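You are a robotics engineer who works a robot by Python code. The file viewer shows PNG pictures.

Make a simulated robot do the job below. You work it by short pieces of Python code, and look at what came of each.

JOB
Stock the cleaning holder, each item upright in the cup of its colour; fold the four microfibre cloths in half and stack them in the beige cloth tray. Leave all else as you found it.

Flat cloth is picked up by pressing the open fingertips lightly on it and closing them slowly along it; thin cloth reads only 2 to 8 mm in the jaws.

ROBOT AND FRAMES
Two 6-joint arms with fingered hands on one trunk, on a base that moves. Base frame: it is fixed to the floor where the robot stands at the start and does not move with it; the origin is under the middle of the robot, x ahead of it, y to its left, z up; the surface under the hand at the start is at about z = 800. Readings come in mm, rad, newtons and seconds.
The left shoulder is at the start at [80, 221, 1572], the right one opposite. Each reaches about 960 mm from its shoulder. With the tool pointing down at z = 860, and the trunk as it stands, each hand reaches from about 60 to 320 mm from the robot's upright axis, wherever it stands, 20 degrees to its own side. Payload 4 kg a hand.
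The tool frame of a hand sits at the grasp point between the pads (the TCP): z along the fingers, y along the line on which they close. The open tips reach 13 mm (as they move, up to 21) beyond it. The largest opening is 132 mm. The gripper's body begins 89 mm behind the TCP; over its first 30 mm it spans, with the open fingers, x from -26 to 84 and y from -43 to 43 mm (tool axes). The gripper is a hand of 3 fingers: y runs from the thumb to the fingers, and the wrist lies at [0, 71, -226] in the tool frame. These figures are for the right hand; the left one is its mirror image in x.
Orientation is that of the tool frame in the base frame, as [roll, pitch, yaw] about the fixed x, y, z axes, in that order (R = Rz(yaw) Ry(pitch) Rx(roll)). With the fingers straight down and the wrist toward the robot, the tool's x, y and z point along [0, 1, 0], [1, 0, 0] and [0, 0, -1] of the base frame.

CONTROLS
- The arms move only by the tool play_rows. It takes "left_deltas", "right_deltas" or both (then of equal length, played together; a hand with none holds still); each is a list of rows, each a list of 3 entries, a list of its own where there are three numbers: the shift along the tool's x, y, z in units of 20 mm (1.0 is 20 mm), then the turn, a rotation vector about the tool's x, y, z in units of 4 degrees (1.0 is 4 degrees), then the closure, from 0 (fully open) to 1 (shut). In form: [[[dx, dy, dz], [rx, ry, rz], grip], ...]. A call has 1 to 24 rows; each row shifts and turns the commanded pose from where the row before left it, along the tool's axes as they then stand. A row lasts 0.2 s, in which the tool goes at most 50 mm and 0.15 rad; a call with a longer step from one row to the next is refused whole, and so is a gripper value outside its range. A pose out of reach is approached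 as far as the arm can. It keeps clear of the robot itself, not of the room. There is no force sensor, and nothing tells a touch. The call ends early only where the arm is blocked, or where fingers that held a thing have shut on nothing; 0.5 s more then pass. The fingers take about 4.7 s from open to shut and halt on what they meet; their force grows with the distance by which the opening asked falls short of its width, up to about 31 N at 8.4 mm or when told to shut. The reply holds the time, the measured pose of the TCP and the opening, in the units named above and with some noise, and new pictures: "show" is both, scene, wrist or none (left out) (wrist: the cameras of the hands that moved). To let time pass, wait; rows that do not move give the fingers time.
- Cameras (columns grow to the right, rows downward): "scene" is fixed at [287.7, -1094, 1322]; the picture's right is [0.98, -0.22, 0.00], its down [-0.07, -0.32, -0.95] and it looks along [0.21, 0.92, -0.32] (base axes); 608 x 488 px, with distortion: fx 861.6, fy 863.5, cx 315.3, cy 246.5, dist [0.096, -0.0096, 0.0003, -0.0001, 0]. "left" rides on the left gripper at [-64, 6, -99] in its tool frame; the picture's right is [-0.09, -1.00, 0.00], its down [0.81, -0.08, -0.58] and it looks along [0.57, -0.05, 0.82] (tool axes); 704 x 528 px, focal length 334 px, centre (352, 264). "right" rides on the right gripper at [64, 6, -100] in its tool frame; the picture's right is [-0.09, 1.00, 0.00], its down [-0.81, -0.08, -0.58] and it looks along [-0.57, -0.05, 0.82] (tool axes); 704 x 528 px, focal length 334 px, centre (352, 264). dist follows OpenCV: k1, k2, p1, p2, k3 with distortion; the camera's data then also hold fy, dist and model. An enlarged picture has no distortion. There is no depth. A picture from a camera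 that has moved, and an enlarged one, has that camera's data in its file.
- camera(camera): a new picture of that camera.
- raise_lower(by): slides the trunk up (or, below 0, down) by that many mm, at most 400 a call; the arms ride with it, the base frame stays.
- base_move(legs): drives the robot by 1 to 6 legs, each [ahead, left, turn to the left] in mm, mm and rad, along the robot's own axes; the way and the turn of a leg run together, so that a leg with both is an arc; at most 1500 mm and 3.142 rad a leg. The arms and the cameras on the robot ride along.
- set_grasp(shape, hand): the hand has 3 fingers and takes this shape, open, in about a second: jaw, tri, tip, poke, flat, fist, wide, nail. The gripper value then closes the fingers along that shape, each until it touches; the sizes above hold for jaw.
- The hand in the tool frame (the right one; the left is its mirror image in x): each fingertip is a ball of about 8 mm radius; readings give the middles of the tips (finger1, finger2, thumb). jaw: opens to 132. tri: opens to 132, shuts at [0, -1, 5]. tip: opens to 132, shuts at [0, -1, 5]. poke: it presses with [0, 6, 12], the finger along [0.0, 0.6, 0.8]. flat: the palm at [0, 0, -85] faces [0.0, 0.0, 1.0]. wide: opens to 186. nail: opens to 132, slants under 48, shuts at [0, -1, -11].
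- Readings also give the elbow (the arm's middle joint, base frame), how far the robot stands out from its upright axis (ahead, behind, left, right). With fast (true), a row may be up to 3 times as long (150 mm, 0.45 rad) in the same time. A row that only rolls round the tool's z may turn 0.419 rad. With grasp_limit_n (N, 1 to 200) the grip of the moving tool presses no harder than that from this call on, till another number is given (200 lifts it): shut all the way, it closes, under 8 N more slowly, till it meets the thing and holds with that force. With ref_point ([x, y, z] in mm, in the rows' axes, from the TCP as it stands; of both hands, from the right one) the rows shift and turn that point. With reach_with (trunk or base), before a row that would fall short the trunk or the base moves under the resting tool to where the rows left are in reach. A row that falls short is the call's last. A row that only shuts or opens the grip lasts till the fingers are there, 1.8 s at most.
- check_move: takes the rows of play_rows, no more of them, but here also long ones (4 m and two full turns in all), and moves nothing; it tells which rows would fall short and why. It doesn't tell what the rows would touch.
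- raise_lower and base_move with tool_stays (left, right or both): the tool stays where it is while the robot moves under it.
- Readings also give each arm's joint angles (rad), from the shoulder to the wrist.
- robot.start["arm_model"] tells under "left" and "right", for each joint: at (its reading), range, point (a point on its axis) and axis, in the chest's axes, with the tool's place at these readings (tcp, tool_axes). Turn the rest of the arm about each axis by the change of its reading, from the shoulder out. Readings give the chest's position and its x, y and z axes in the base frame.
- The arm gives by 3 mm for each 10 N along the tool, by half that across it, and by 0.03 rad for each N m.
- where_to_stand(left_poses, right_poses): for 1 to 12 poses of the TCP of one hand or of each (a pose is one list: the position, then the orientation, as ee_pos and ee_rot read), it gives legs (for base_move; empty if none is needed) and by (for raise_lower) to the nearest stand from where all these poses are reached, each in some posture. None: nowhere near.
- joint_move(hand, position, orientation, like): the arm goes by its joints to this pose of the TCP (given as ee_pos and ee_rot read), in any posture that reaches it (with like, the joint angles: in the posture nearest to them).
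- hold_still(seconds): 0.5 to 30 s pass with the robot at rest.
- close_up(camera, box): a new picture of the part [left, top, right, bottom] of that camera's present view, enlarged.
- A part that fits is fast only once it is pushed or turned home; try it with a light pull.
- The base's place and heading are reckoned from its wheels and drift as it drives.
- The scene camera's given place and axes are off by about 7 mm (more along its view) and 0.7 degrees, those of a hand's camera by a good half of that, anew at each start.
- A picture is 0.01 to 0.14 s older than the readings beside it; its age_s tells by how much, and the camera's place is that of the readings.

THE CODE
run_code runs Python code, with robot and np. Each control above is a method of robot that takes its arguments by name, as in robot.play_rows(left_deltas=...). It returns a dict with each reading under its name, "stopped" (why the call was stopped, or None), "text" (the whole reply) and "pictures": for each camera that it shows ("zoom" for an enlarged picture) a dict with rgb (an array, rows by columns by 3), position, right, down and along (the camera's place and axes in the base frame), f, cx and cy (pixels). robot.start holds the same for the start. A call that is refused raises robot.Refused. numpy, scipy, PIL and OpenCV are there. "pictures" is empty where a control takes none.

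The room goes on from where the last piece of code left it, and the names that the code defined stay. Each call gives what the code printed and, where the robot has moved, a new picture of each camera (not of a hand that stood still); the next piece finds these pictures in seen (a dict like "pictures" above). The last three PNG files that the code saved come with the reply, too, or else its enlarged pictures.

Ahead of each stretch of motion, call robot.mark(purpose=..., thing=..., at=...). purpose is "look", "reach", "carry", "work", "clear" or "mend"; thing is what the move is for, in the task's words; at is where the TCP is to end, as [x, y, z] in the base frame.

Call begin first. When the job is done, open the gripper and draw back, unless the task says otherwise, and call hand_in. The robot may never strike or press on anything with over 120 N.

Request:
begin()

```text
The code runs in /workdir/runs/start0.
time_s: 0.0
left_ee_pos: [605.8, 220.7, 987.3]
left_ee_rot: [2.642, 0.0, 1.571]
left_gripper_width: 131.8
left_shape: jaw
left_fingertips: [[-11.9, 74.0, 5.2], [11.8, 74.4, 4.5], [0.1, -75.2, 3.4]]
left_joint angles: [0.0, 0.257, 0.0, 1.433, 0.0, -1.885, 0.0]
left_elbow: [212.0, 221.0, 1218.0]
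right_ee_pos: [625.4, -269.9, 985.8]
right_ee_rot: [-3.14, 0.0, 1.571]
right_gripper_width: 131.8
right_shape: jaw
right_fingertips: [[12.0, 74.1, 5.1], [-12.0, 73.3, 5.1], [0.3, -74.4, 3.5]]
right_joint angles: [0.08, 0.784, 0.0, 0.546, -0.056, -2.023, -0.086]
right_elbow: [371.0, -244.0, 1333.0]
trunk travel left (down, up): [-824.0, 16.0]
robot x, y, heading: [0.6, 0.3, 0.001]
stands out: [750.0, 290.0, 290.0, 310.0]
chest position: [5.1, -0.2, 1571.4]
chest axes: [[1.0, 0.0, -0.0032], [0.0, 1.0, 0.0001], [0.0032, -0.0001, 1.0]]
at 0 s; pictures: scene, right, left
```

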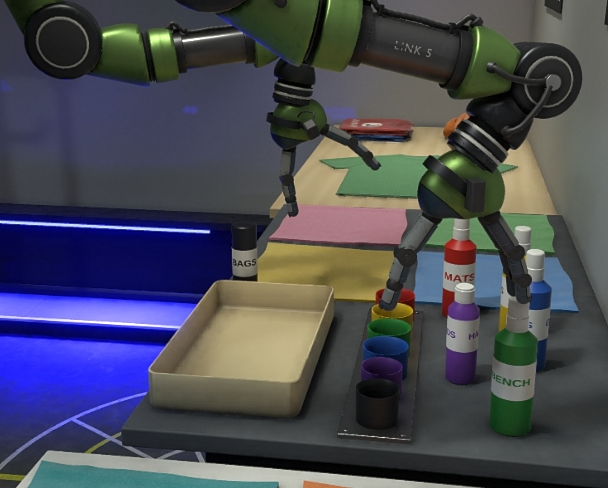

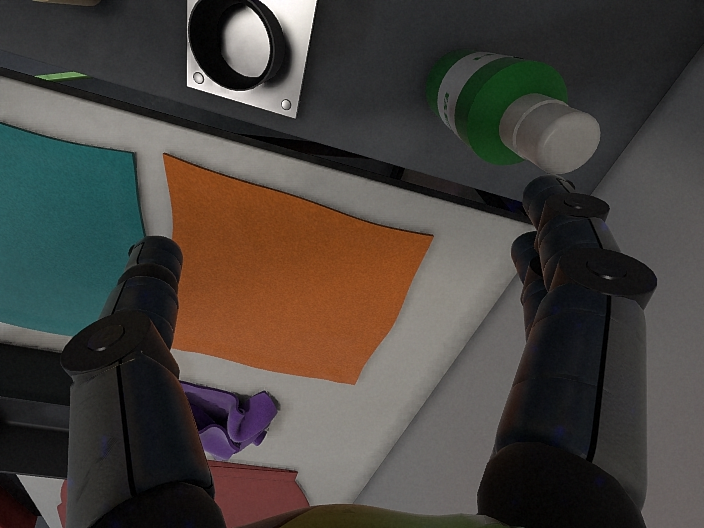

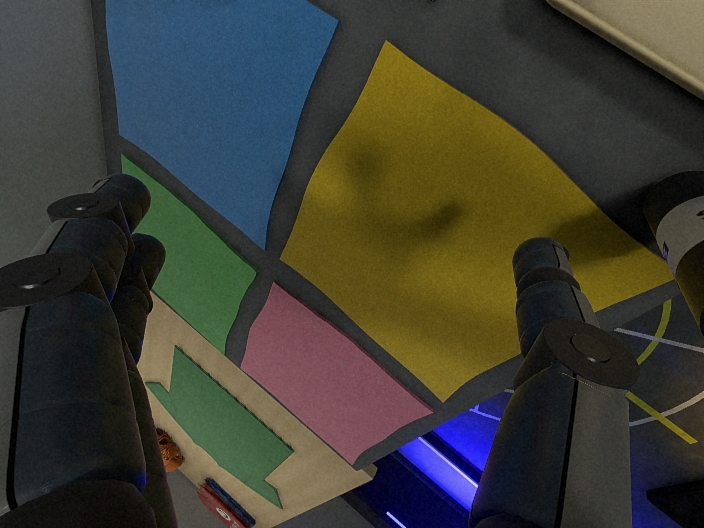

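```python
import json
print(robot.start.keys())
for k,v in robot.start.items():
    if k not in('pictures','text'): print(k, v)
for c,p in robot.start['pictures'].items():
    print(c,{k:v for k,v in p.items() if k!='rgb'})
r=robot.close_up(camera='scene',box=[130,190,608,488])
print({k:v for k,v in r['pictures']['zoom'].items() if k!='rgb'}, r['pictures']['zoom']['rgb'].shape)
r=robot.close_up(camera='scene',box=[330,210,580,450])
```

```text
dict_keys(['stopped', 'text', 'time_s', 'left_ee_pos', 'left_ee_rot', 'left_gripper_width', 'left_shape', 'left_fingertips', 'left_joint angles', 'left_elbow', 'right_ee_pos', 'right_ee_rot', 'right_gripper_width', 'right_shape', 'right_fingertips', 'right_joint angles', 'right_elbow', 'trunk travel left (down, up)', 'robot x, y, heading', 'stands out', 'chest position', 'chest axes', 'pictures', 'arm_model'])
stopped None
time_s 0.0
left_ee_pos [605.8, 220.7, 987.3]
left_ee_rot [2.642, 0.0, 1.571]
left_gripper_width 131.8
left_shape jaw
left_fingertips [[-11.9, 74.0, 5.2], [11.8, 74.4, 4.5], [0.1, -75.2, 3.4]]
left_joint angles [0.0, 0.257, 0.0, 1.433, 0.0, -1.885, 0.0]
left_elbow [212.0, 221.0, 1218.0]
right_ee_pos [625.4, -269.9, 985.8]
right_ee_rot [-3.14, 0.0, 1.571]
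right_gripper_width 131.8
right_shape jaw
right_fingertips [[12.0, 74.1, 5.1], [-12.0, 73.3, 5.1], [0.3, -74.4, 3.5]]
right_joint angles [0.08, 0.784, 0.0, 0.546, -0.056, -2.023, -0.086]
right_elbow [371.0, -244.0, 1333.0]
trunk travel left (down, up) [-824.0, 16.0]
robot x, y, heading [0.6, 0.3, 0.001]
stands out [750.0, 290.0, 290.0, 310.0]
chest position [5.1, -0.2, 1571.4]
chest axes [[1.0, 0.0, -0.0032], [0.0, 1.0, 0.0001], [0.0032, -0.0001, 1.0]]
arm_model {'left': {'at': [-0.00017, 0.25674, 0.0, 1.43239, 0.0, -1.8853, 0.00035], 'range': [[-1.8675, 1.8675], [-1.15192, 2.16421], [0.0, 0.0], [0.03491, 2.56563], [-2.86234, 2.86234], [-2.00713, 2.00713], [-3.00197, 3.00197]], 'point': [[74.6, 221.1, 104.0], [74.9, 221.1, 0.4], [103.9, 221.0, -108.4], [208.0, 221.0, -352.3], [321.2, 221.0, -376.7], [552.1, 221.0, -348.5], [538.7, 220.9, -417.2]], 'axis': [[-0.0032, 0.0001, 1.0], [-0.0001, -1.0, 0.0001], [0.0, 0.0, 0.0], [-0.0001, -1.0, 0.0001], [-0.9926, 0.0001, -0.1212], [-0.0001, -1.0, 0.0001], [0.1918, 0.0001, 0.9814]], 'slides': [False, False, False, False, False, False, False], 'tcp': [599.4, 220.9, -580.2], 'tool_axes': [[-0.0002, 1.0, -0.0001], [0.8751, 0.0002, 0.484], [0.484, 0.0, -0.8751]]}, 'right': {'at': [0.07976, 0.78313, 0.0, 0.54576, -0.05655, -2.02284, -0.0857], 'range': [[-1.8675, 1.8675], [-1.15192, 2.16421], [0.0, 0.0], [0.03491, 2.56563], [-2.86234, 2.86234], [-2.00713, 2.00713], [-3.00197, 3.00197]], 'point': [[74.6, -220.6, 104.0], [74.9, -220.6, 0.4], [154.3, -226.9, -79.1], [366.2, -243.8, -237.6], [463.3, -251.6, -300.4], [688.6, -269.6, -355.3], [643.9, -269.6, -409.2]], 'axis': [[0.0032, -0.0001, -1.0], [-0.0796, -0.9968, -0.0001], [0.0, 0.0, 0.0], [-0.0796, -0.9968, -0.0001], [0.9686, -0.0773, -0.2364], [-0.0661, -0.9963, 0.0549], [-0.6387, 0.0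, -0.7694]], 'slides': [False, False, False, False, False, False, False], 'tcp': [619.1, -269.6, -581.3], 'tool_axes': [[0.0003, 1.0, -0.0002], [1.0, -0.0003, 0.0053], [0.0053, -0.0002, -1.0]]}}
scene {'position': array([  287.7, -1094. ,  1322. ]), 'right': array([ 0.9757, -0.2193,  0.    ]), 'down': array([-0.0711, -0.3161, -0.946 ]), 'along': array([ 0.2075,  0.923 , -0.324 ]), 'f': 861.6, 'cx': 315.3, 'cy': 246.5, 'fy': 863.5, 'dist': array([ 0.096 , -0.0096,  0.0003, -0.0001,  0.    ]), 'model': 'radial', 'age_s': 0.093}
right {'position': array([ 631.1, -205.7, 1084.8]), 'right': array([ 0.9958, -0.0919, -0.0015]), 'down': array([-0.0743, -0.8143,  0.5758]), 'along': array([-0.0541, -0.5732, -0.8176]), 'f': 334.4, 'cx': 352.0, 'cy': 264.0, 'age_s': 0.11}
left {'position': array([ 563. ,  156. , 1077.3]), 'right': array([-0.8745, -0.0942, -0.4758]), 'down': array([-0.3426,  0.8144,  0.4685]), 'along': array([ 0.3434,  0.5727, -0.7444]), 'f': 334.4, 'cx': 352.0, 'cy': 264.0, 'age_s': 0.109}
{'position': array([  287.7, -1094. ,  1322. ]), 'right': array([ 0.9757, -0.2193,  0.    ]), 'down': array([-0.0711, -0.3161, -0.946 ]), 'along': array([ 0.2075,  0.923 , -0.324 ]), 'f': 1105.4, 'cx': 236.5, 'cy': 164.4, 'age_s': 0.093} (486, 608, 3)
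at 0 s; pictures: 002_zoom.png, 003_zoom.png
```

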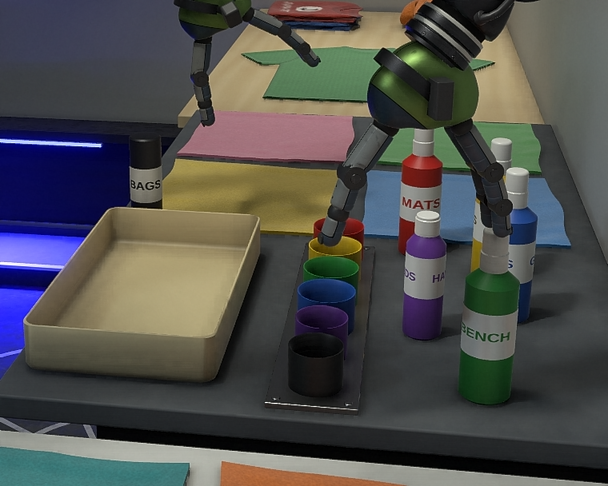

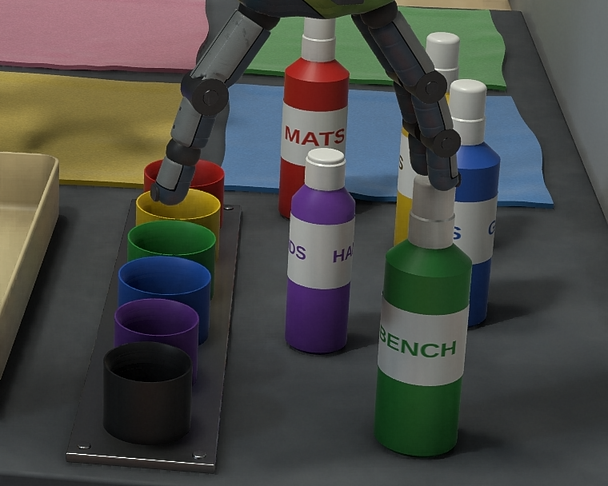

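```python
import cv2
from PIL import Image, ImageDraw
from scipy.spatial.transform import Rotation as Rot
np.set_printoptions(precision=1,suppress=True,linewidth=150)
def ray(p,u,v):
    fx=p['f'];fy=p.get('fy',fx)
    if 'dist' in p:
        K=np.array([[fx,0,p['cx']],[0,fy,p['cy']],[0,0,1]])
        x,y=cv2.undistortPoints(np.array([[[u,v]]],float),K,np.array(p['dist']))[0,0]
    else: x,y=(u-p['cx'])/fx,(v-p['cy'])/fy
    d=x*np.array(p['right'])+y*np.array(p['down'])+np.array(p['along'])
    return np.array(p['position'],float),d/np.linalg.norm(d)
def onz(p,u,v,z):
    o,d=ray(p,u,v);return o+d*(z-o[2])/d[2]
def proj(p,X):
    X=np.atleast_2d(np.array(X,float))-p['position']
    x=X@p['right']/(X@p['along']);y=X@p['down']/(X@p['along'])
    if 'dist' in p:
        k1,k2,p1,p2,k3=p['dist'];r2=x*x+y*y;g=1+k1*r2+k2*r2**2+k3*r2**3
        x,y=x*g+2*p1*x*y+p2*(r2+2*x*x),y*g+p1*(r2+2*y*y)+2*p2*x*y
    return np.squeeze(np.stack([p['f']*x+p['cx'],p.get('fy',p['f'])*y+p['cy']],1))
def tri(*obs):
    A=np.zeros((3,3));b=np.zeros(3);rs=[]
    for p,u,v in obs:
        o,d=ray(p,u,v);M=np.eye(3)-np.outer(d,d);A+=M;b+=M@o;rs.append((o,M))
    X=np.linalg.solve(A,b);return X,[round(float(np.linalg.norm(M@(X-o))),1) for o,M in rs]
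S0=robot.start['pictures']['scene'];R0=robot.start['pictures']['right'];L0=robot.start['pictures']['left']
def zoom(cam,box):
    return robot.close_up(camera=cam,box=box)['pictures']['zoom']
def save(p,name,scale=1,gain=1.0):
    im=p['rgb'] if isinstance(p,dict) else p
    im=np.clip(255*(im/255.)**(1/gain),0,255).astype(np.uint8)
    im=Image.fromarray(im)
    if scale!=1: im=im.resize((int(im.width*scale),int(im.height*scale)),Image.LANCZOS)
    im.save(name)
ZA=zoom('scene',[325,340,450,440]);ZB=zoom('scene',[430,210,580,330]);ZC=zoom('right',[160,0,352,144])
save(ZA,'a.png',1.5,1.4);save(ZB,'b.png',1.5,1.2);save(ZC,'c.png',1.3,1.2)
```

```text
at 0 s; pictures: a.png, b.png, c.png
```

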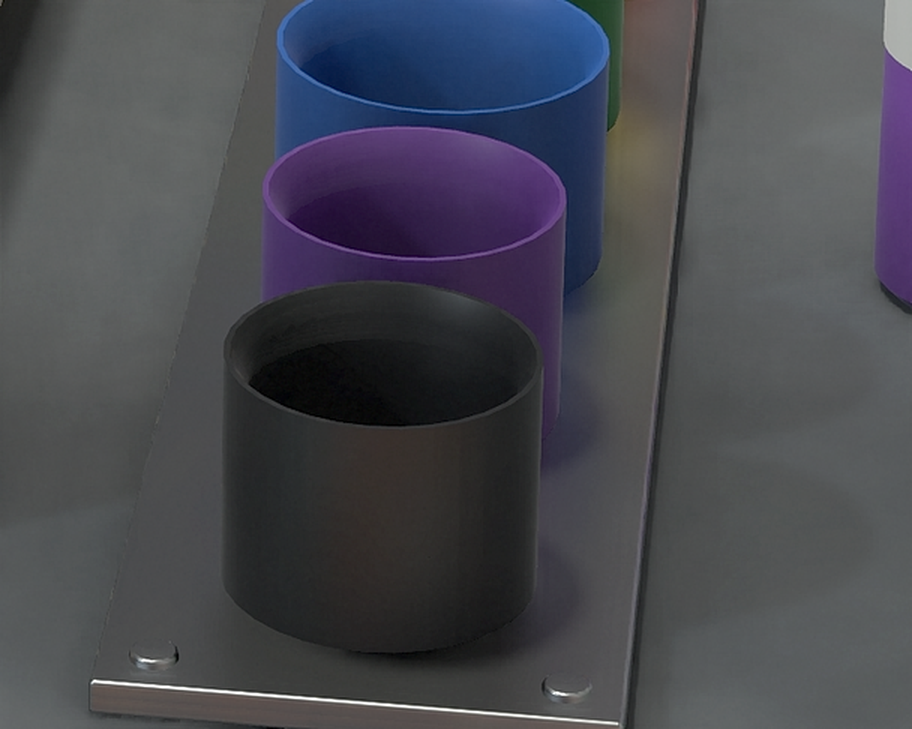

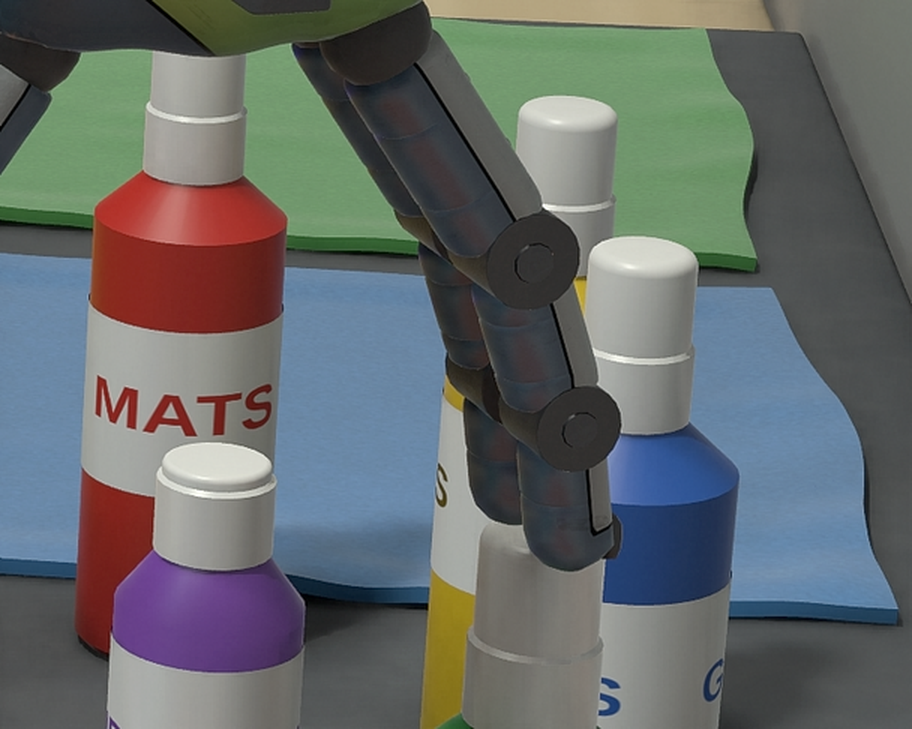

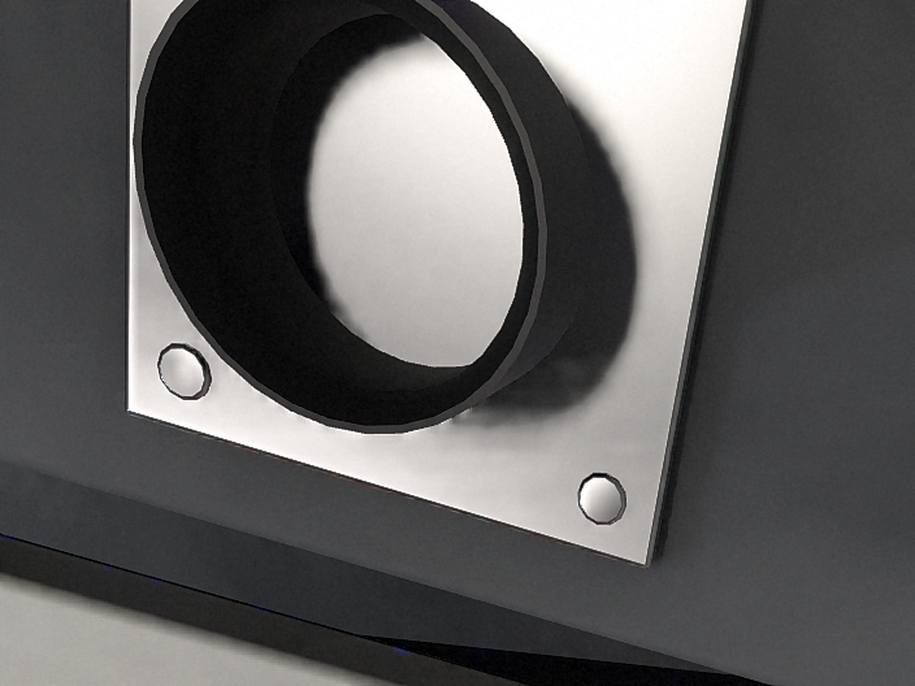

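```python
for a,c in [((154,653),(184,371)),((568,686),(602,498)),((90,682),(128,410)),((619,722),(647,565))]:
    print(tri((ZA,a[0]/1.5,a[1]/1.5),(ZC,c[0]/1.3,c[1]/1.3)))
print('blue corner', tri((ZB,897/1.5,610/1.5),(L0,107,-30)))
print('blue far right', tri((ZB,773/1.5,289/1.5),(L0,119,134)))
print('green near right', tri((ZB,756/1.5,258/1.5),(L0,122,154)))
ZD=zoom('scene',[215,195,375,323]);ZE=zoom('scene',[120,270,345,450]);ZF=zoom('left',[90,0,704,528])
save(ZD,'a.png',1.5,1.2);save(ZE,'b.png',1.5,1.2);save(L0,'c.png',1.6,1.6)
```

```text
(array([ 514.7, -227.9,  790.4]), [5.2, 5.2])
(array([ 577.2, -252.5,  789.2]), [4.4, 4.4])
(array([ 503. , -232.5,  789.4]), [5.1, 5.1])
(array([ 582.3, -263.7,  788.3]), [4.1, 4.1])
blue corner (array([1026.2,  127. ,  762.6]), [20.0, 20.0])
blue far right (array([1075.1,  308.2,  783.4]), [11.7, 11.7])
green near right (array([1085.2,  339.2,  782.1]), [11.6, 11.6])
at 0 s; pictures: a.png, b.png, c.png
```

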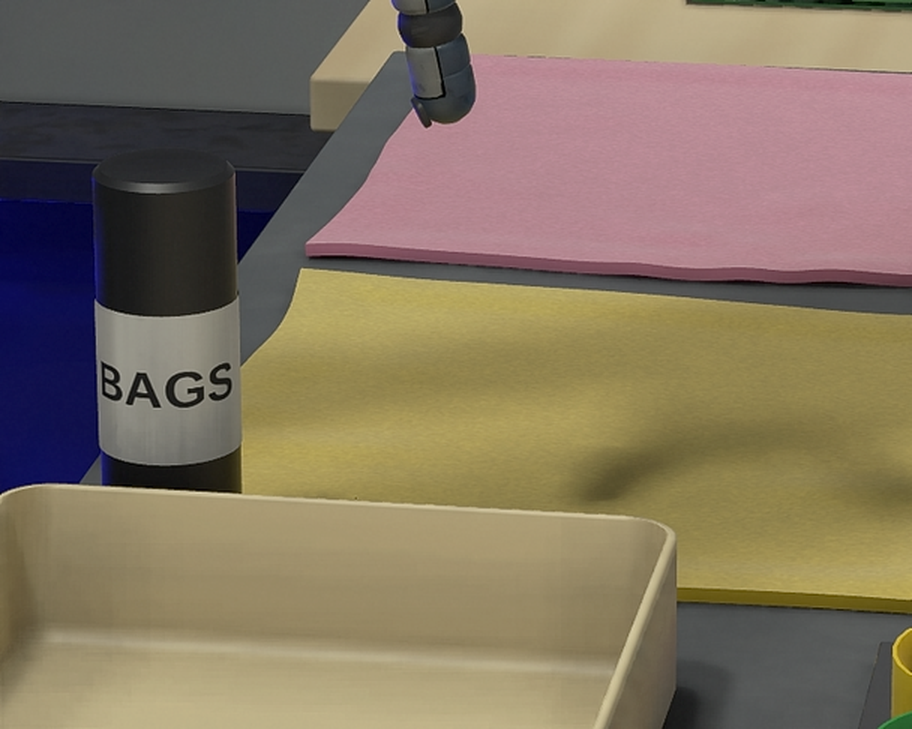

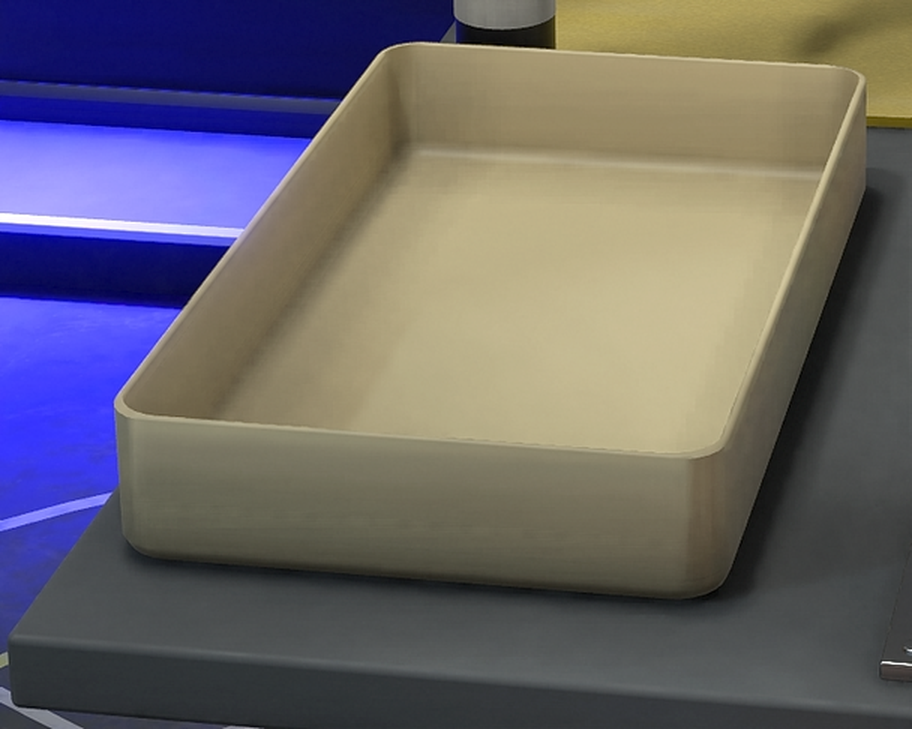

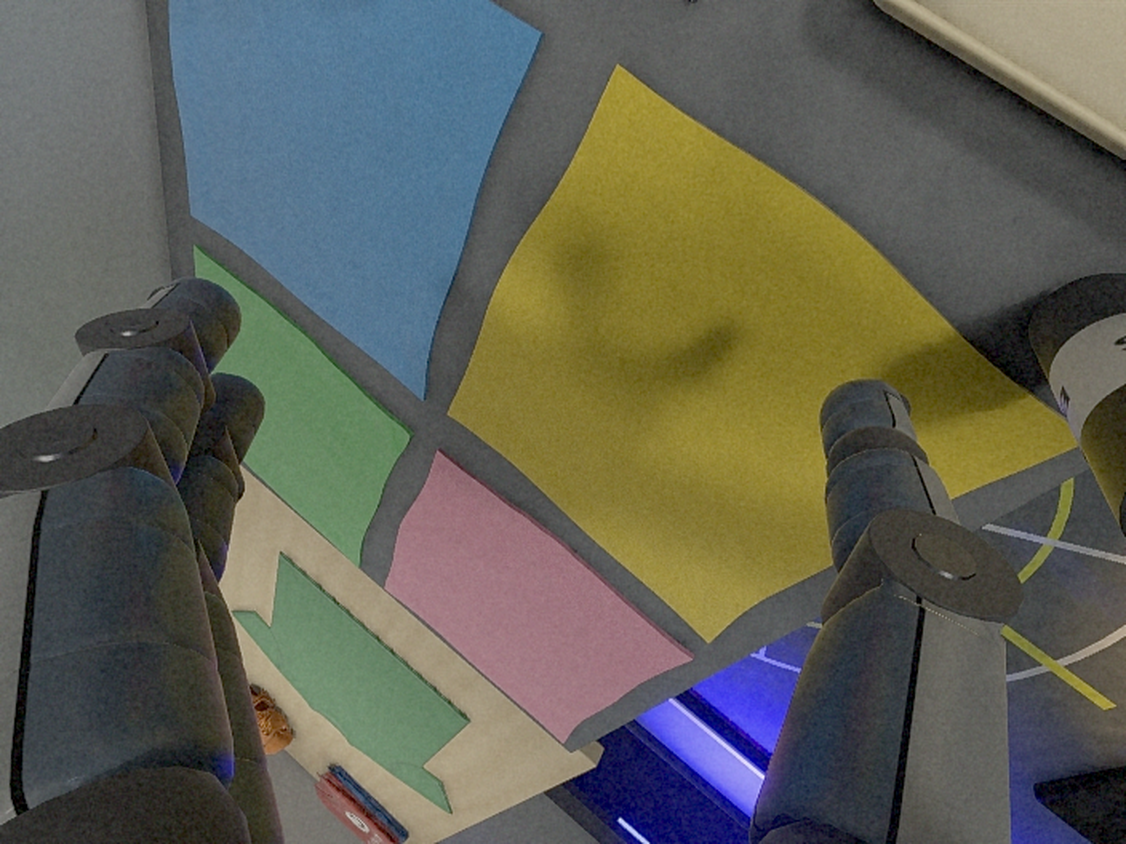

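```python
def ortho(p,z,x0,x1,y0,y1,s=1.0,grid=50,gain=1.3):
    # picture: up = +x, left = +y
    H=int((x1-x0)*s);W=int((y1-y0)*s)
    yy,xx=np.meshgrid(y1-(np.arange(W)+.5)/s,x1-(np.arange(H)+.5)/s)
    P=np.stack([xx.ravel(),yy.ravel(),np.full(xx.size,z)],1)
    uv=proj(p,P).astype(np.float32);front=((P-p['position'])@p['along'])>10
    uv[~front]=-1e4
    im=cv2.remap(p['rgb'],uv[:,0].reshape(H,W),uv[:,1].reshape(H,W),cv2.INTER_CUBIC)
    im=np.clip(255*(im/255.)**(1/gain),0,255).astype(np.uint8).copy()
    if grid:
        ov=im.copy()
        for x in range(int(np.ceil(x0/grid))*grid,int(x1)+1,grid):
            r=int((x1-x)*s);cv2.line(ov,(0,r),(W,r),(255,255,255),1);cv2.putText(im,str(x),(2,r-2),0,.4,(255,255,0),1);cv2.putText(ov,str(x),(2,r-2),0,.4,(255,255,0),1)
        for y in range(int(np.ceil(y0/grid))*grid,int(y1)+1,grid):
            c=int((y1-y)*s);cv2.line(ov,(c,0),(c,H),(255,255,255),1);cv2.putText(im,str(y),(c+2,12),0,.4,(255,255,0),1);cv2.putText(ov,str(y),(c+2,12),0,.4,(255,255,0),1)
        im=cv2.addWeighted(im,.7,ov,.3,0)
    return im
save(ortho(S0,790,150,1250,-500,850,.8,100),'a.png')
save(ortho(L0,790,150,1250,-500,850,.8,100),'b.png')
save(ortho(R0,790,150,1250,-500,850,.8,100),'c.png')
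```

```text
at 0 s; pictures: a.png, b.png, c.png
```

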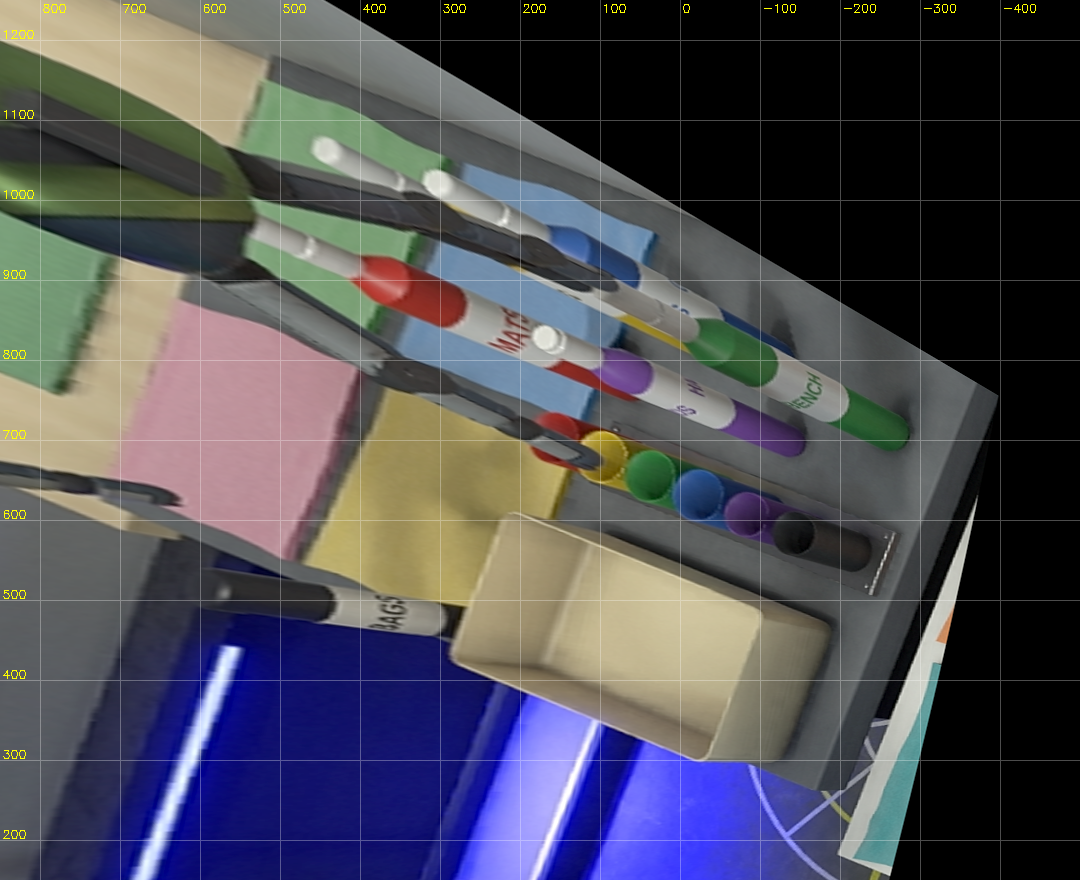

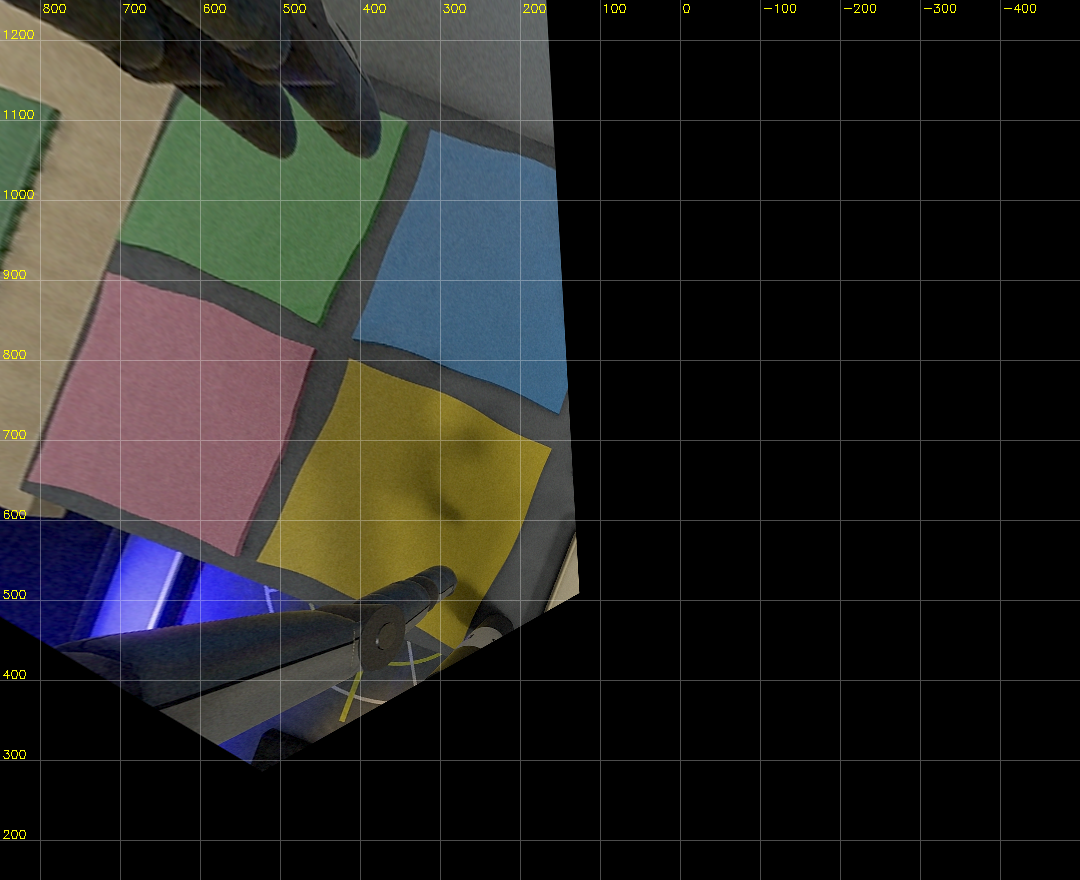

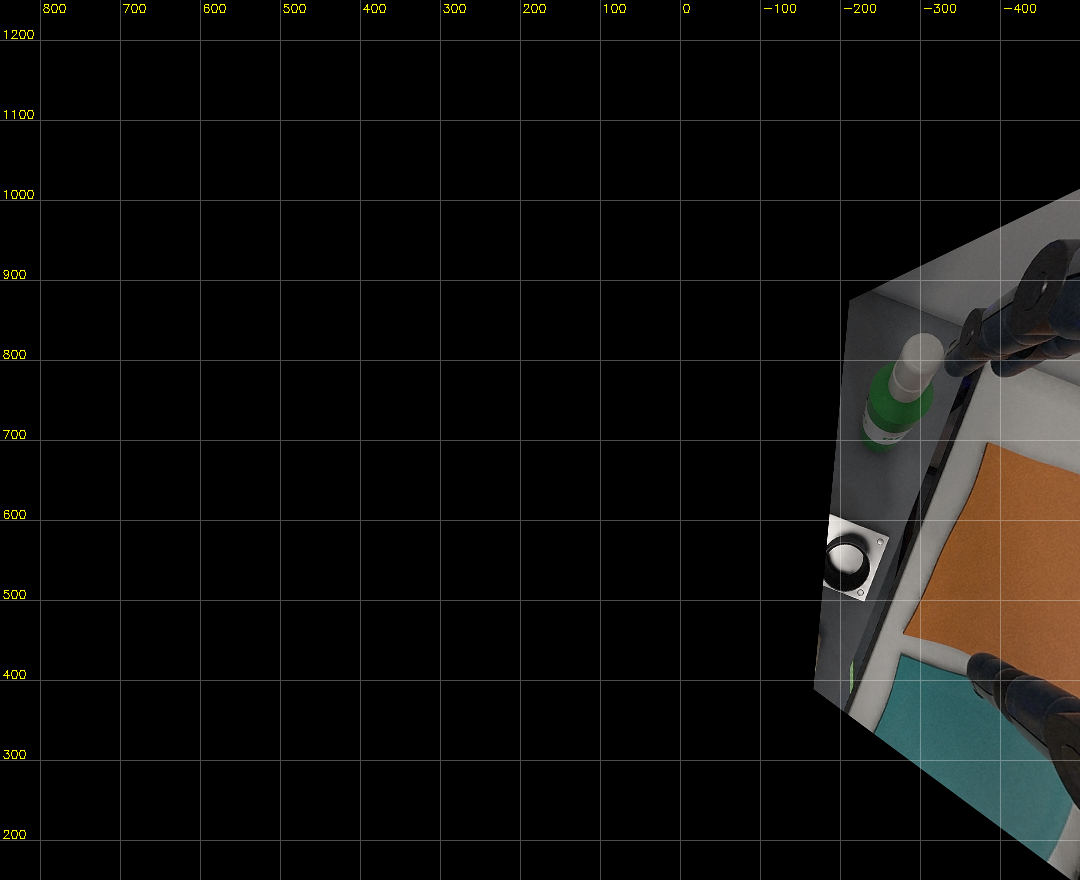

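```python
def Rof(rpy): return Rot.from_euler('xyz',rpy).as_matrix()
def tips(r,h):
    R=Rof(r[h+'_ee_rot']);return np.array(r[h+'_ee_pos'])+np.array(r[h+'_fingertips'])@R.T
def mark(p,pts,scale=1.5,gain=1.3,rad=None):
    im=np.clip(255*(p['rgb']/255.)**(1/gain),0,255).astype(np.uint8)
    im=cv2.resize(im,None,fx=scale,fy=scale,interpolation=cv2.INTER_CUBIC)
    for X in pts:
        u,v=(proj(p,X)+.5)*scale
        if abs(u)>1e4 or abs(v)>1e4: continue
        cv2.drawMarker(im,(int(u),int(v)),(0,255,0),0,10,1)
        if rad: cv2.circle(im,(int(u),int(v)),int(rad*p['f']*scale/((X-p['position'])@p['along'])),(0,255,0),1)
    return im
T=np.vstack([tips(robot.start,'right'),tips(robot.start,'left')])
Z1=zoom('scene',[360,255,460,335]);Z2=zoom('scene',[270,130,400,234])
save(mark(Z1,T,rad=8),'a.png');save(mark(Z2,T,rad=8),'b.png');save(mark(ZB,T,rad=8),'c.png')
print(T)
for z in (Z1,Z2,ZB): print(proj(z,T)*1.5)
```

```text
[[ 699.5 -257.9  980.6]
 [ 698.7 -281.9  980.6]
 [ 551.  -269.6  982.4]
 [ 673.2  208.8 1018.2]
 [ 673.3  232.5 1019. ]
 [ 541.4  220.8  948.3]]
[[1370.6  162.3]
 [1450.   231.6]
 [ 239.7  279.9]
 [ 108.  -943.9]
 [  70.9 -976.9]
 [-640.2 -532.5]]
[[1682.8  999.5]
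 [1743.8 1052.7]
 [ 815.3 1089.7]
 [ 714.2  150.8]
 [ 685.7  125.5]
 [ 140.2  466.5]]
[[ 492.9  381.6]
 [ 545.9  427.9]
 [-262.1  460.1]
 [-350.  -356.9]
 [-374.8 -378.9]
 [-849.5  -82.2]]
at 0 s; pictures: a.png, b.png, c.png
```

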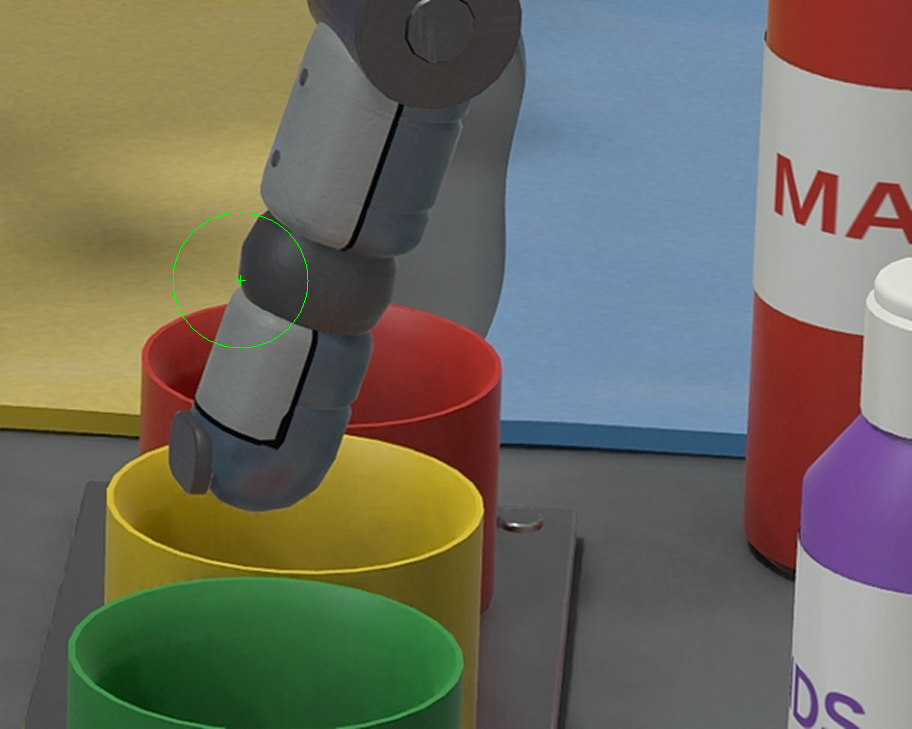

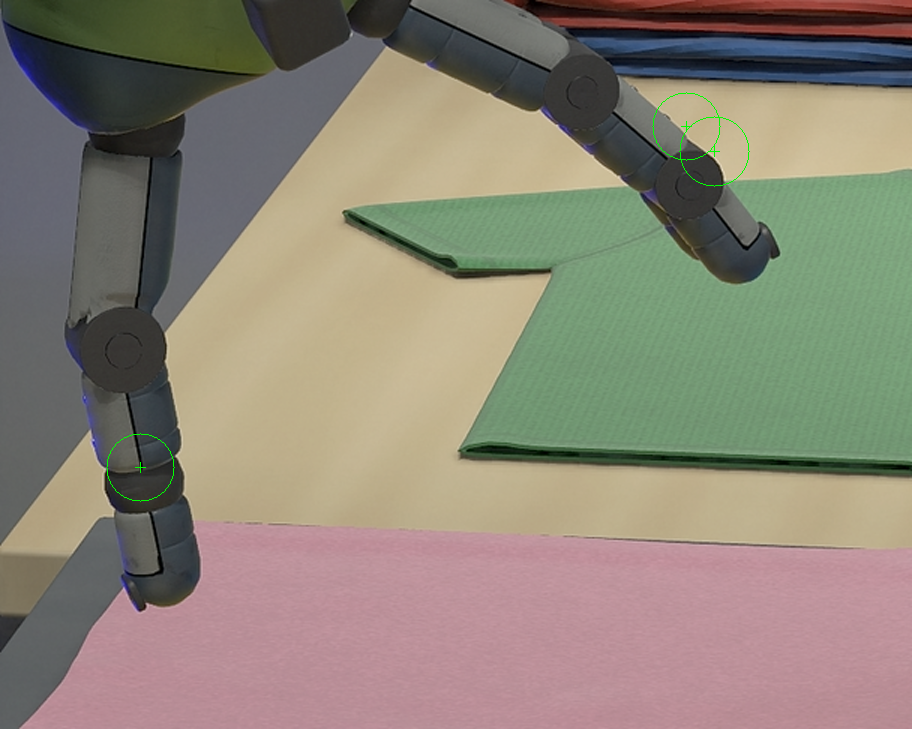

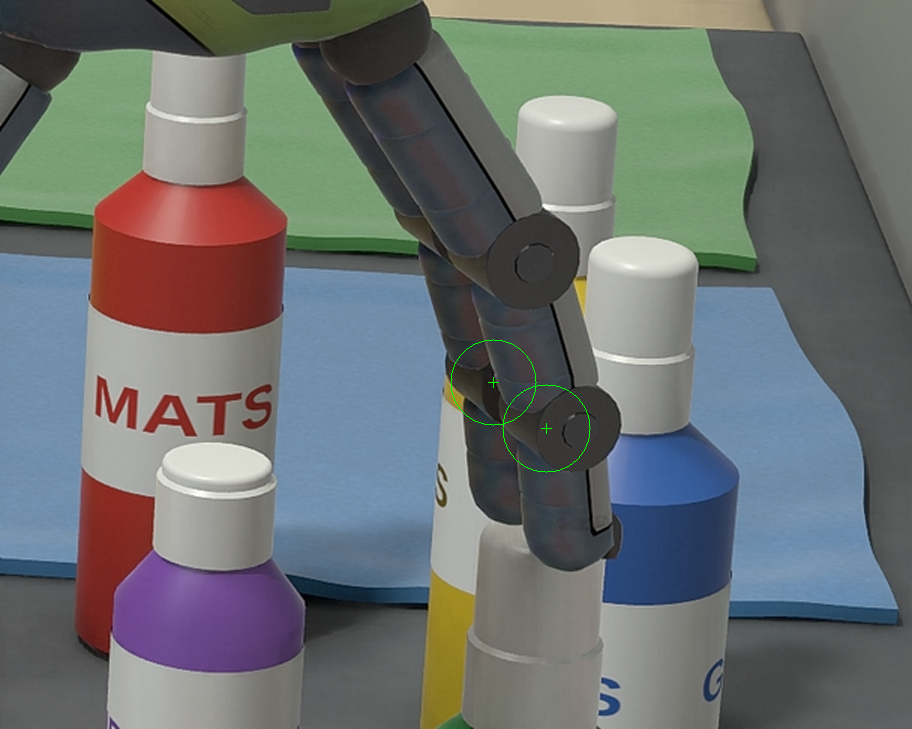

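```python
Zr1=zoom('right',[90,200,250,320]);Zr2=zoom('right',[470,150,650,285]);Zl1=zoom('left',[470,200,630,320]);Zl2=zoom('left',[40,150,220,285])
Tr=tips(robot.start,'right');Tl=tips(robot.start,'left')
save(np.vstack([np.hstack([mark(Zr1,Tr,1,2,8),mark(Zr2,Tr,1,2,8)]),np.hstack([mark(Zl1,Tl,1,2,8),mark(Zl2,Tl,1,2,8)])]),'a.png')
for z,t in((Zr1,Tr),(Zr2,Tr),(Zl1,Tl),(Zl2,Tl)):print(proj(z,t))
ZG=zoom('left',[230,220,450,430]);save(ZG,'b.png',1.3,1.5)
ZH=zoom('scene',[385,190,585,330]);save(ZH,'c.png',1.5,1.2)
```

```text
[[2117.3  -16.7]
 [2027.7  246.4]
 [ 282.7  270.4]]
[[  395.9   180.7]
 [  316.2   414.6]
 [-1235.    435.9]]
[[-1480.5   -13. ]
 [-1411.7   248.9]
 [  348.4   278.3]]
[[ 365.7  184. ]
 [ 426.9  416.8]
 [1991.6  442.9]]
at 0 s; pictures: a.png, b.png, c.png
```

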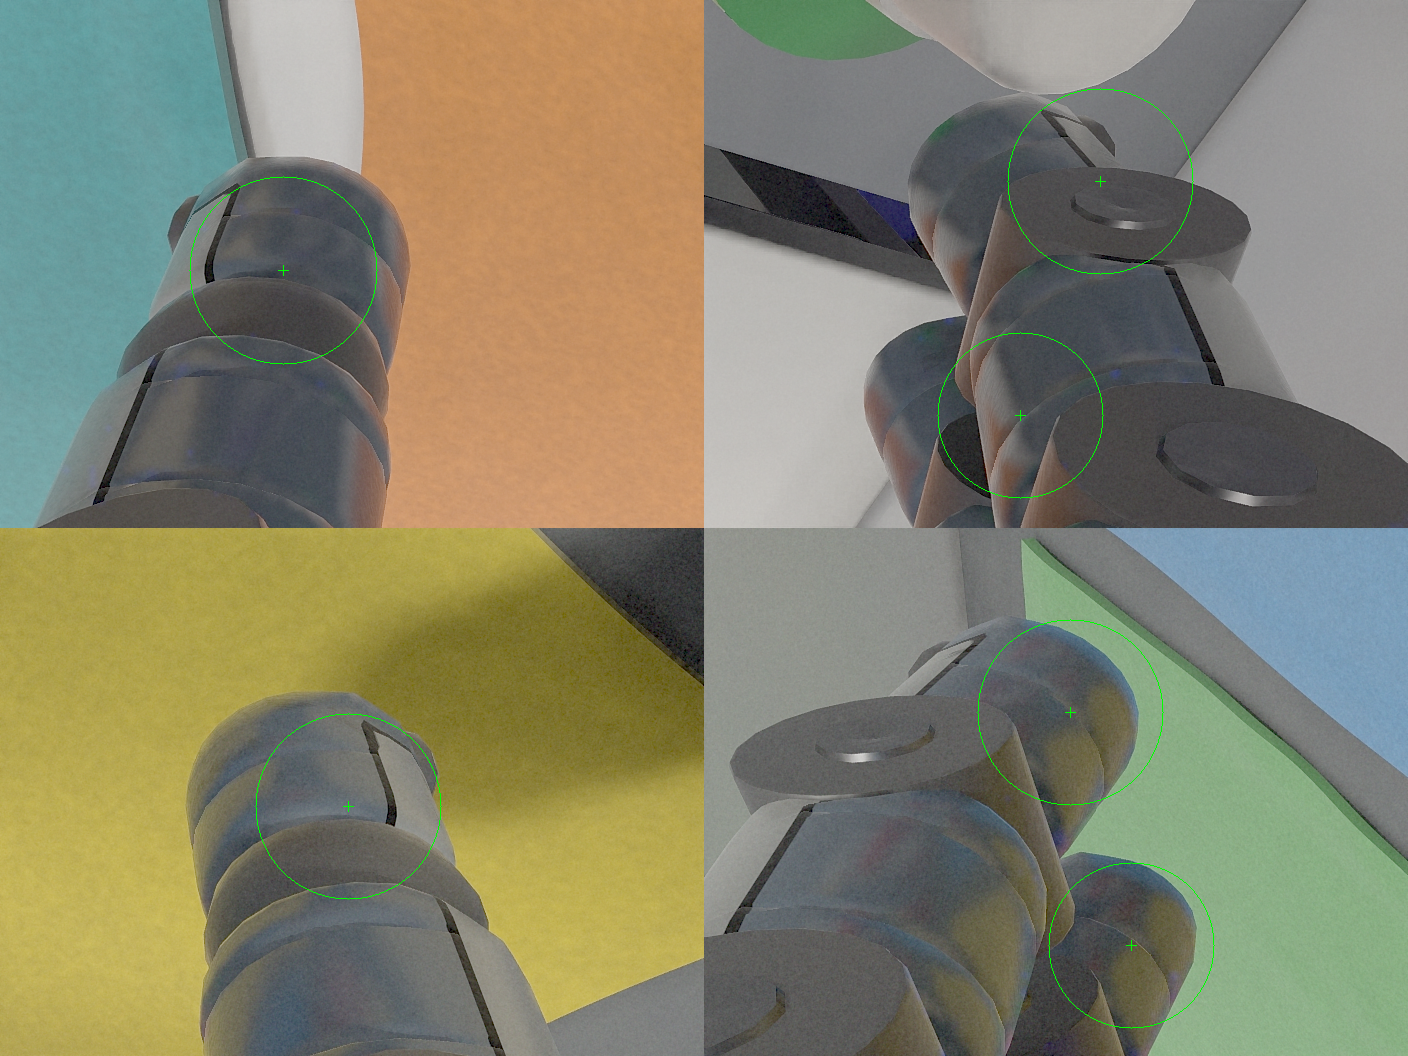

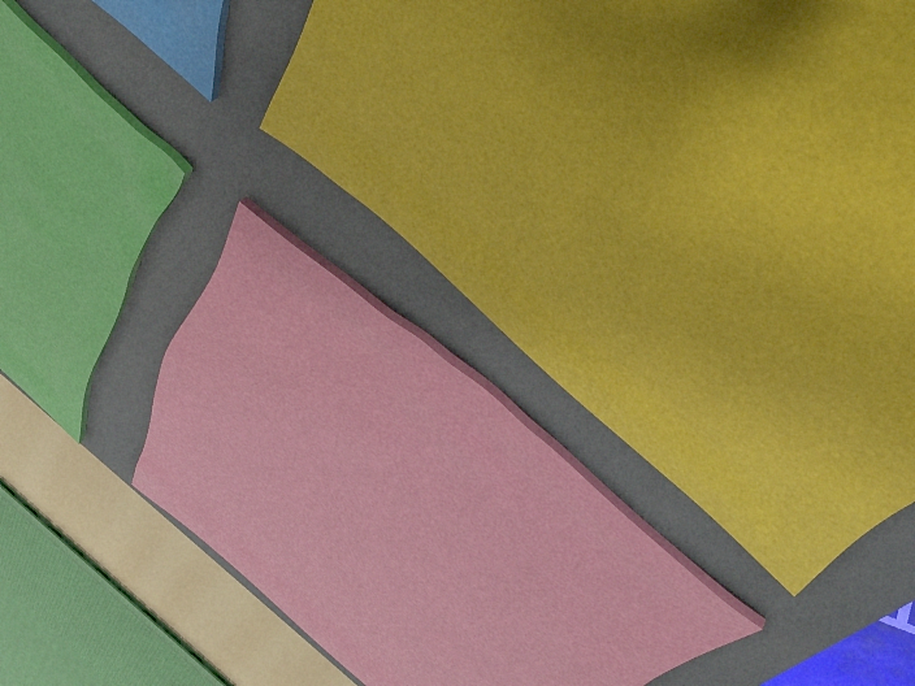

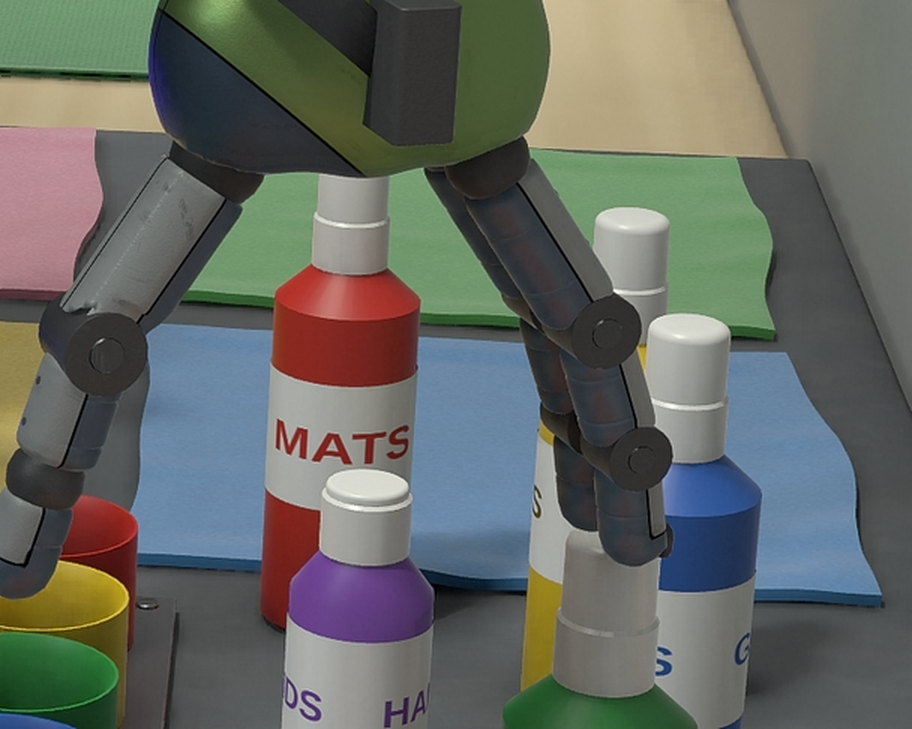

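```python
from scipy.optimize import least_squares
for p in (S0,ZA,ZB,ZD,ZE,Z1,Z2,ZH): p['cam']='scene'
for p in (R0,ZC,Zr1,Zr2): p['cam']='right'
for p in (L0,ZF,Zl1,Zl2,ZG): p['cam']='left'
CAL={c:np.zeros(6) for c in('scene','right','left')}
def cor(p,cal=None):
    c=(cal or CAL)[p['cam']];q=dict(p)
    A=np.stack([p['right'],p['down'],p['along']],1)
    U,_,Vt=np.linalg.svd(A);A=U@Vt
    q['position']=np.array(p['position'])+A@c[:3]
    A=A@Rot.from_rotvec(c[3:]).as_matrix()
    q['right'],q['down'],q['along']=A.T
    return q
def zoom(cam,box):
    p=robot.close_up(camera=cam,box=box)['pictures']['zoom'];p['cam']=cam;return p
def shot(cam):
    p=robot.camera(camera=cam)['pictures'][cam];p['cam']=cam;return p
KN=[(Z1,270/1.5,443/1.5,Tr[2]),(Z2,164/1.5,573/1.5,Tl[2]),(Z2,735/1.5,249/1.5,Tl[0]),(ZB,568/1.5,527/1.5,Tr[1]),(ZB,513/1.5,482/1.5,Tr[0]),
 (Zr1,302,249,Tr[2]),(Zr2,312,187,Tr[0]),(Zr2,255,398,Tr[1]),(Zl1,293,256,Tl[2]),(Zl2,325,184,Tl[0]),(Zl2,396,406,Tl[1])]
TIE=[]
for a,c in [((154,653),(184,371)),((568,686),(602,498)),((90,682),(128,410)),((619,722),(647,565))]:
    TIE.append([(ZA,a[0]/1.5,a[1]/1.5),(ZC,c[0]/1.3,c[1]/1.3)])
TIE+=[[(ZB,773/1.5,289/1.5),(L0,191/1.6,214/1.6)],[(ZB,756/1.5,258/1.5),(Zl2,1022-704,540-528)],
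 [(ZD,307/1.5,243/1.5),(ZG,763/1.3,629/1.3)],[(ZD,302/1.5,268/1.5),(ZG,795/1.3,596/1.3)],
 [(ZH,95/1.5,129/1.5),(ZG,133/1.3,482/1.3)],[(Z2,344/1.5,211/1.5),(L0,451/1.6,812/1.6)],[(Z2,462/1.5,447/1.5),(L0,468/1.6,720/1.6)]]
def perp(p,u,v,X):
    o,d=ray(p,u,v);w=X-o;return w-d*(w@d)
def BA(verbose=True):
    names=list(CAL);sg={'scene':[5,5,8,.01,.01,.01],'right':[2.5,2.5,3,.006,.006,.006],'left':[2.5,2.5,3,.006,.006,.006]}
    def res(x,v=False):
        cal={n:x[6*i:6*i+6]*sg[n] for i,n in enumerate(names)};r=list(x)
        for p,u,vv,X in KN:
            e=perp(cor(p,cal),u,vv,X);r+=list(e/1.0)
            if v:print('K',p['cam'],e)
        for t in TIE:
            ob=[(cor(p,cal),u,vv) for p,u,vv in t];X,er=tri(*ob)
            for o in ob:
                dist=np.linalg.norm(X-o[0]['position']);r+=list(perp(*o,X)/(0.5+dist/1500))
            if v:print('T',X,er)
        return np.array(r)
    s=least_squares(res,np.zeros(18),loss='soft_l1')
    for i,n in enumerate(names):CAL[n]=s.x[6*i:6*i+6]*sg[n]
    if verbose:
        res(s.x,True)
    for n in names:print(n,CAL[n][:3],np.round(np.degrees(CAL[n][3:]),2).tolist())
BA()
```

```text
K scene [0.  0.3 0.7]
K scene [-0.1  0.1  0.3]
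K scene [ 0.1 -0.3 -1.2]
K scene [-0.1 -0.1 -0.2]
K scene [ 0.2 -0.1  0.2]
K right [ 0.1 -0.3  0.1]
K right [0.6 0.6 0. ]
K right [-0.2 -0.4  0.1]
K left [-0.8  0.5  0.4]
K left [ 0.  -0.6 -0.5]
K left [0.  0.2 0.3]
T [ 516.2 -222.7  807.6] [0.1, 0.1]
T [ 577.9 -246.7  807.3] [0.2, 0.2]
T [ 504.6 -227.2  806.3] [0.3, 0.3]
T [ 582.9 -257.6  806.4] [0.0, 0.0]
T [1056.3  302.7  802.2] [0.1, 0.1]
T [1065.2  330.9  802.3] [0.1, 0.1]
T [550.4 530.5 808.1] [0.3, 0.3]
T [544.6 505.7 807.1] [0.2, 0.2]
T [887.4 686.8 802.2] [0.5, 0.5]
T [ 807.4 1215.1  804. ] [0.0, 0.0]
T [780.9 906.6 787.8] [0.6, 0.6]
scene [ 1.4 -7.7  0.2] [0.67, -0.29, 0.21]
right [ 2.2  1.5 -7. ] [-0.01, 0.03, -0.08]
left [ 3.4  1.  -0.7] [0.05, 0.11, 0.09]
at 0 s; pictures: none, as the robot has not moved
```

```python
ZI=zoom('scene',[340,280,460,376]);ZJ=zoom('scene',[425,275,565,387]);ZK=zoom('scene',[450,330,590,442]);ZL=zoom('right',[410,25,620,183])
save(ZI,'a.png',1.5,1.3);save(np.hstack([ZJ['rgb'],ZK['rgb']]),'b.png',1.5,1.3);save(ZL,'c.png',1.3,1.5)
print(ZJ['rgb'].shape)
```

```text
(486, 608, 3)
at 0 s; pictures: a.png, b.png, c.png
```

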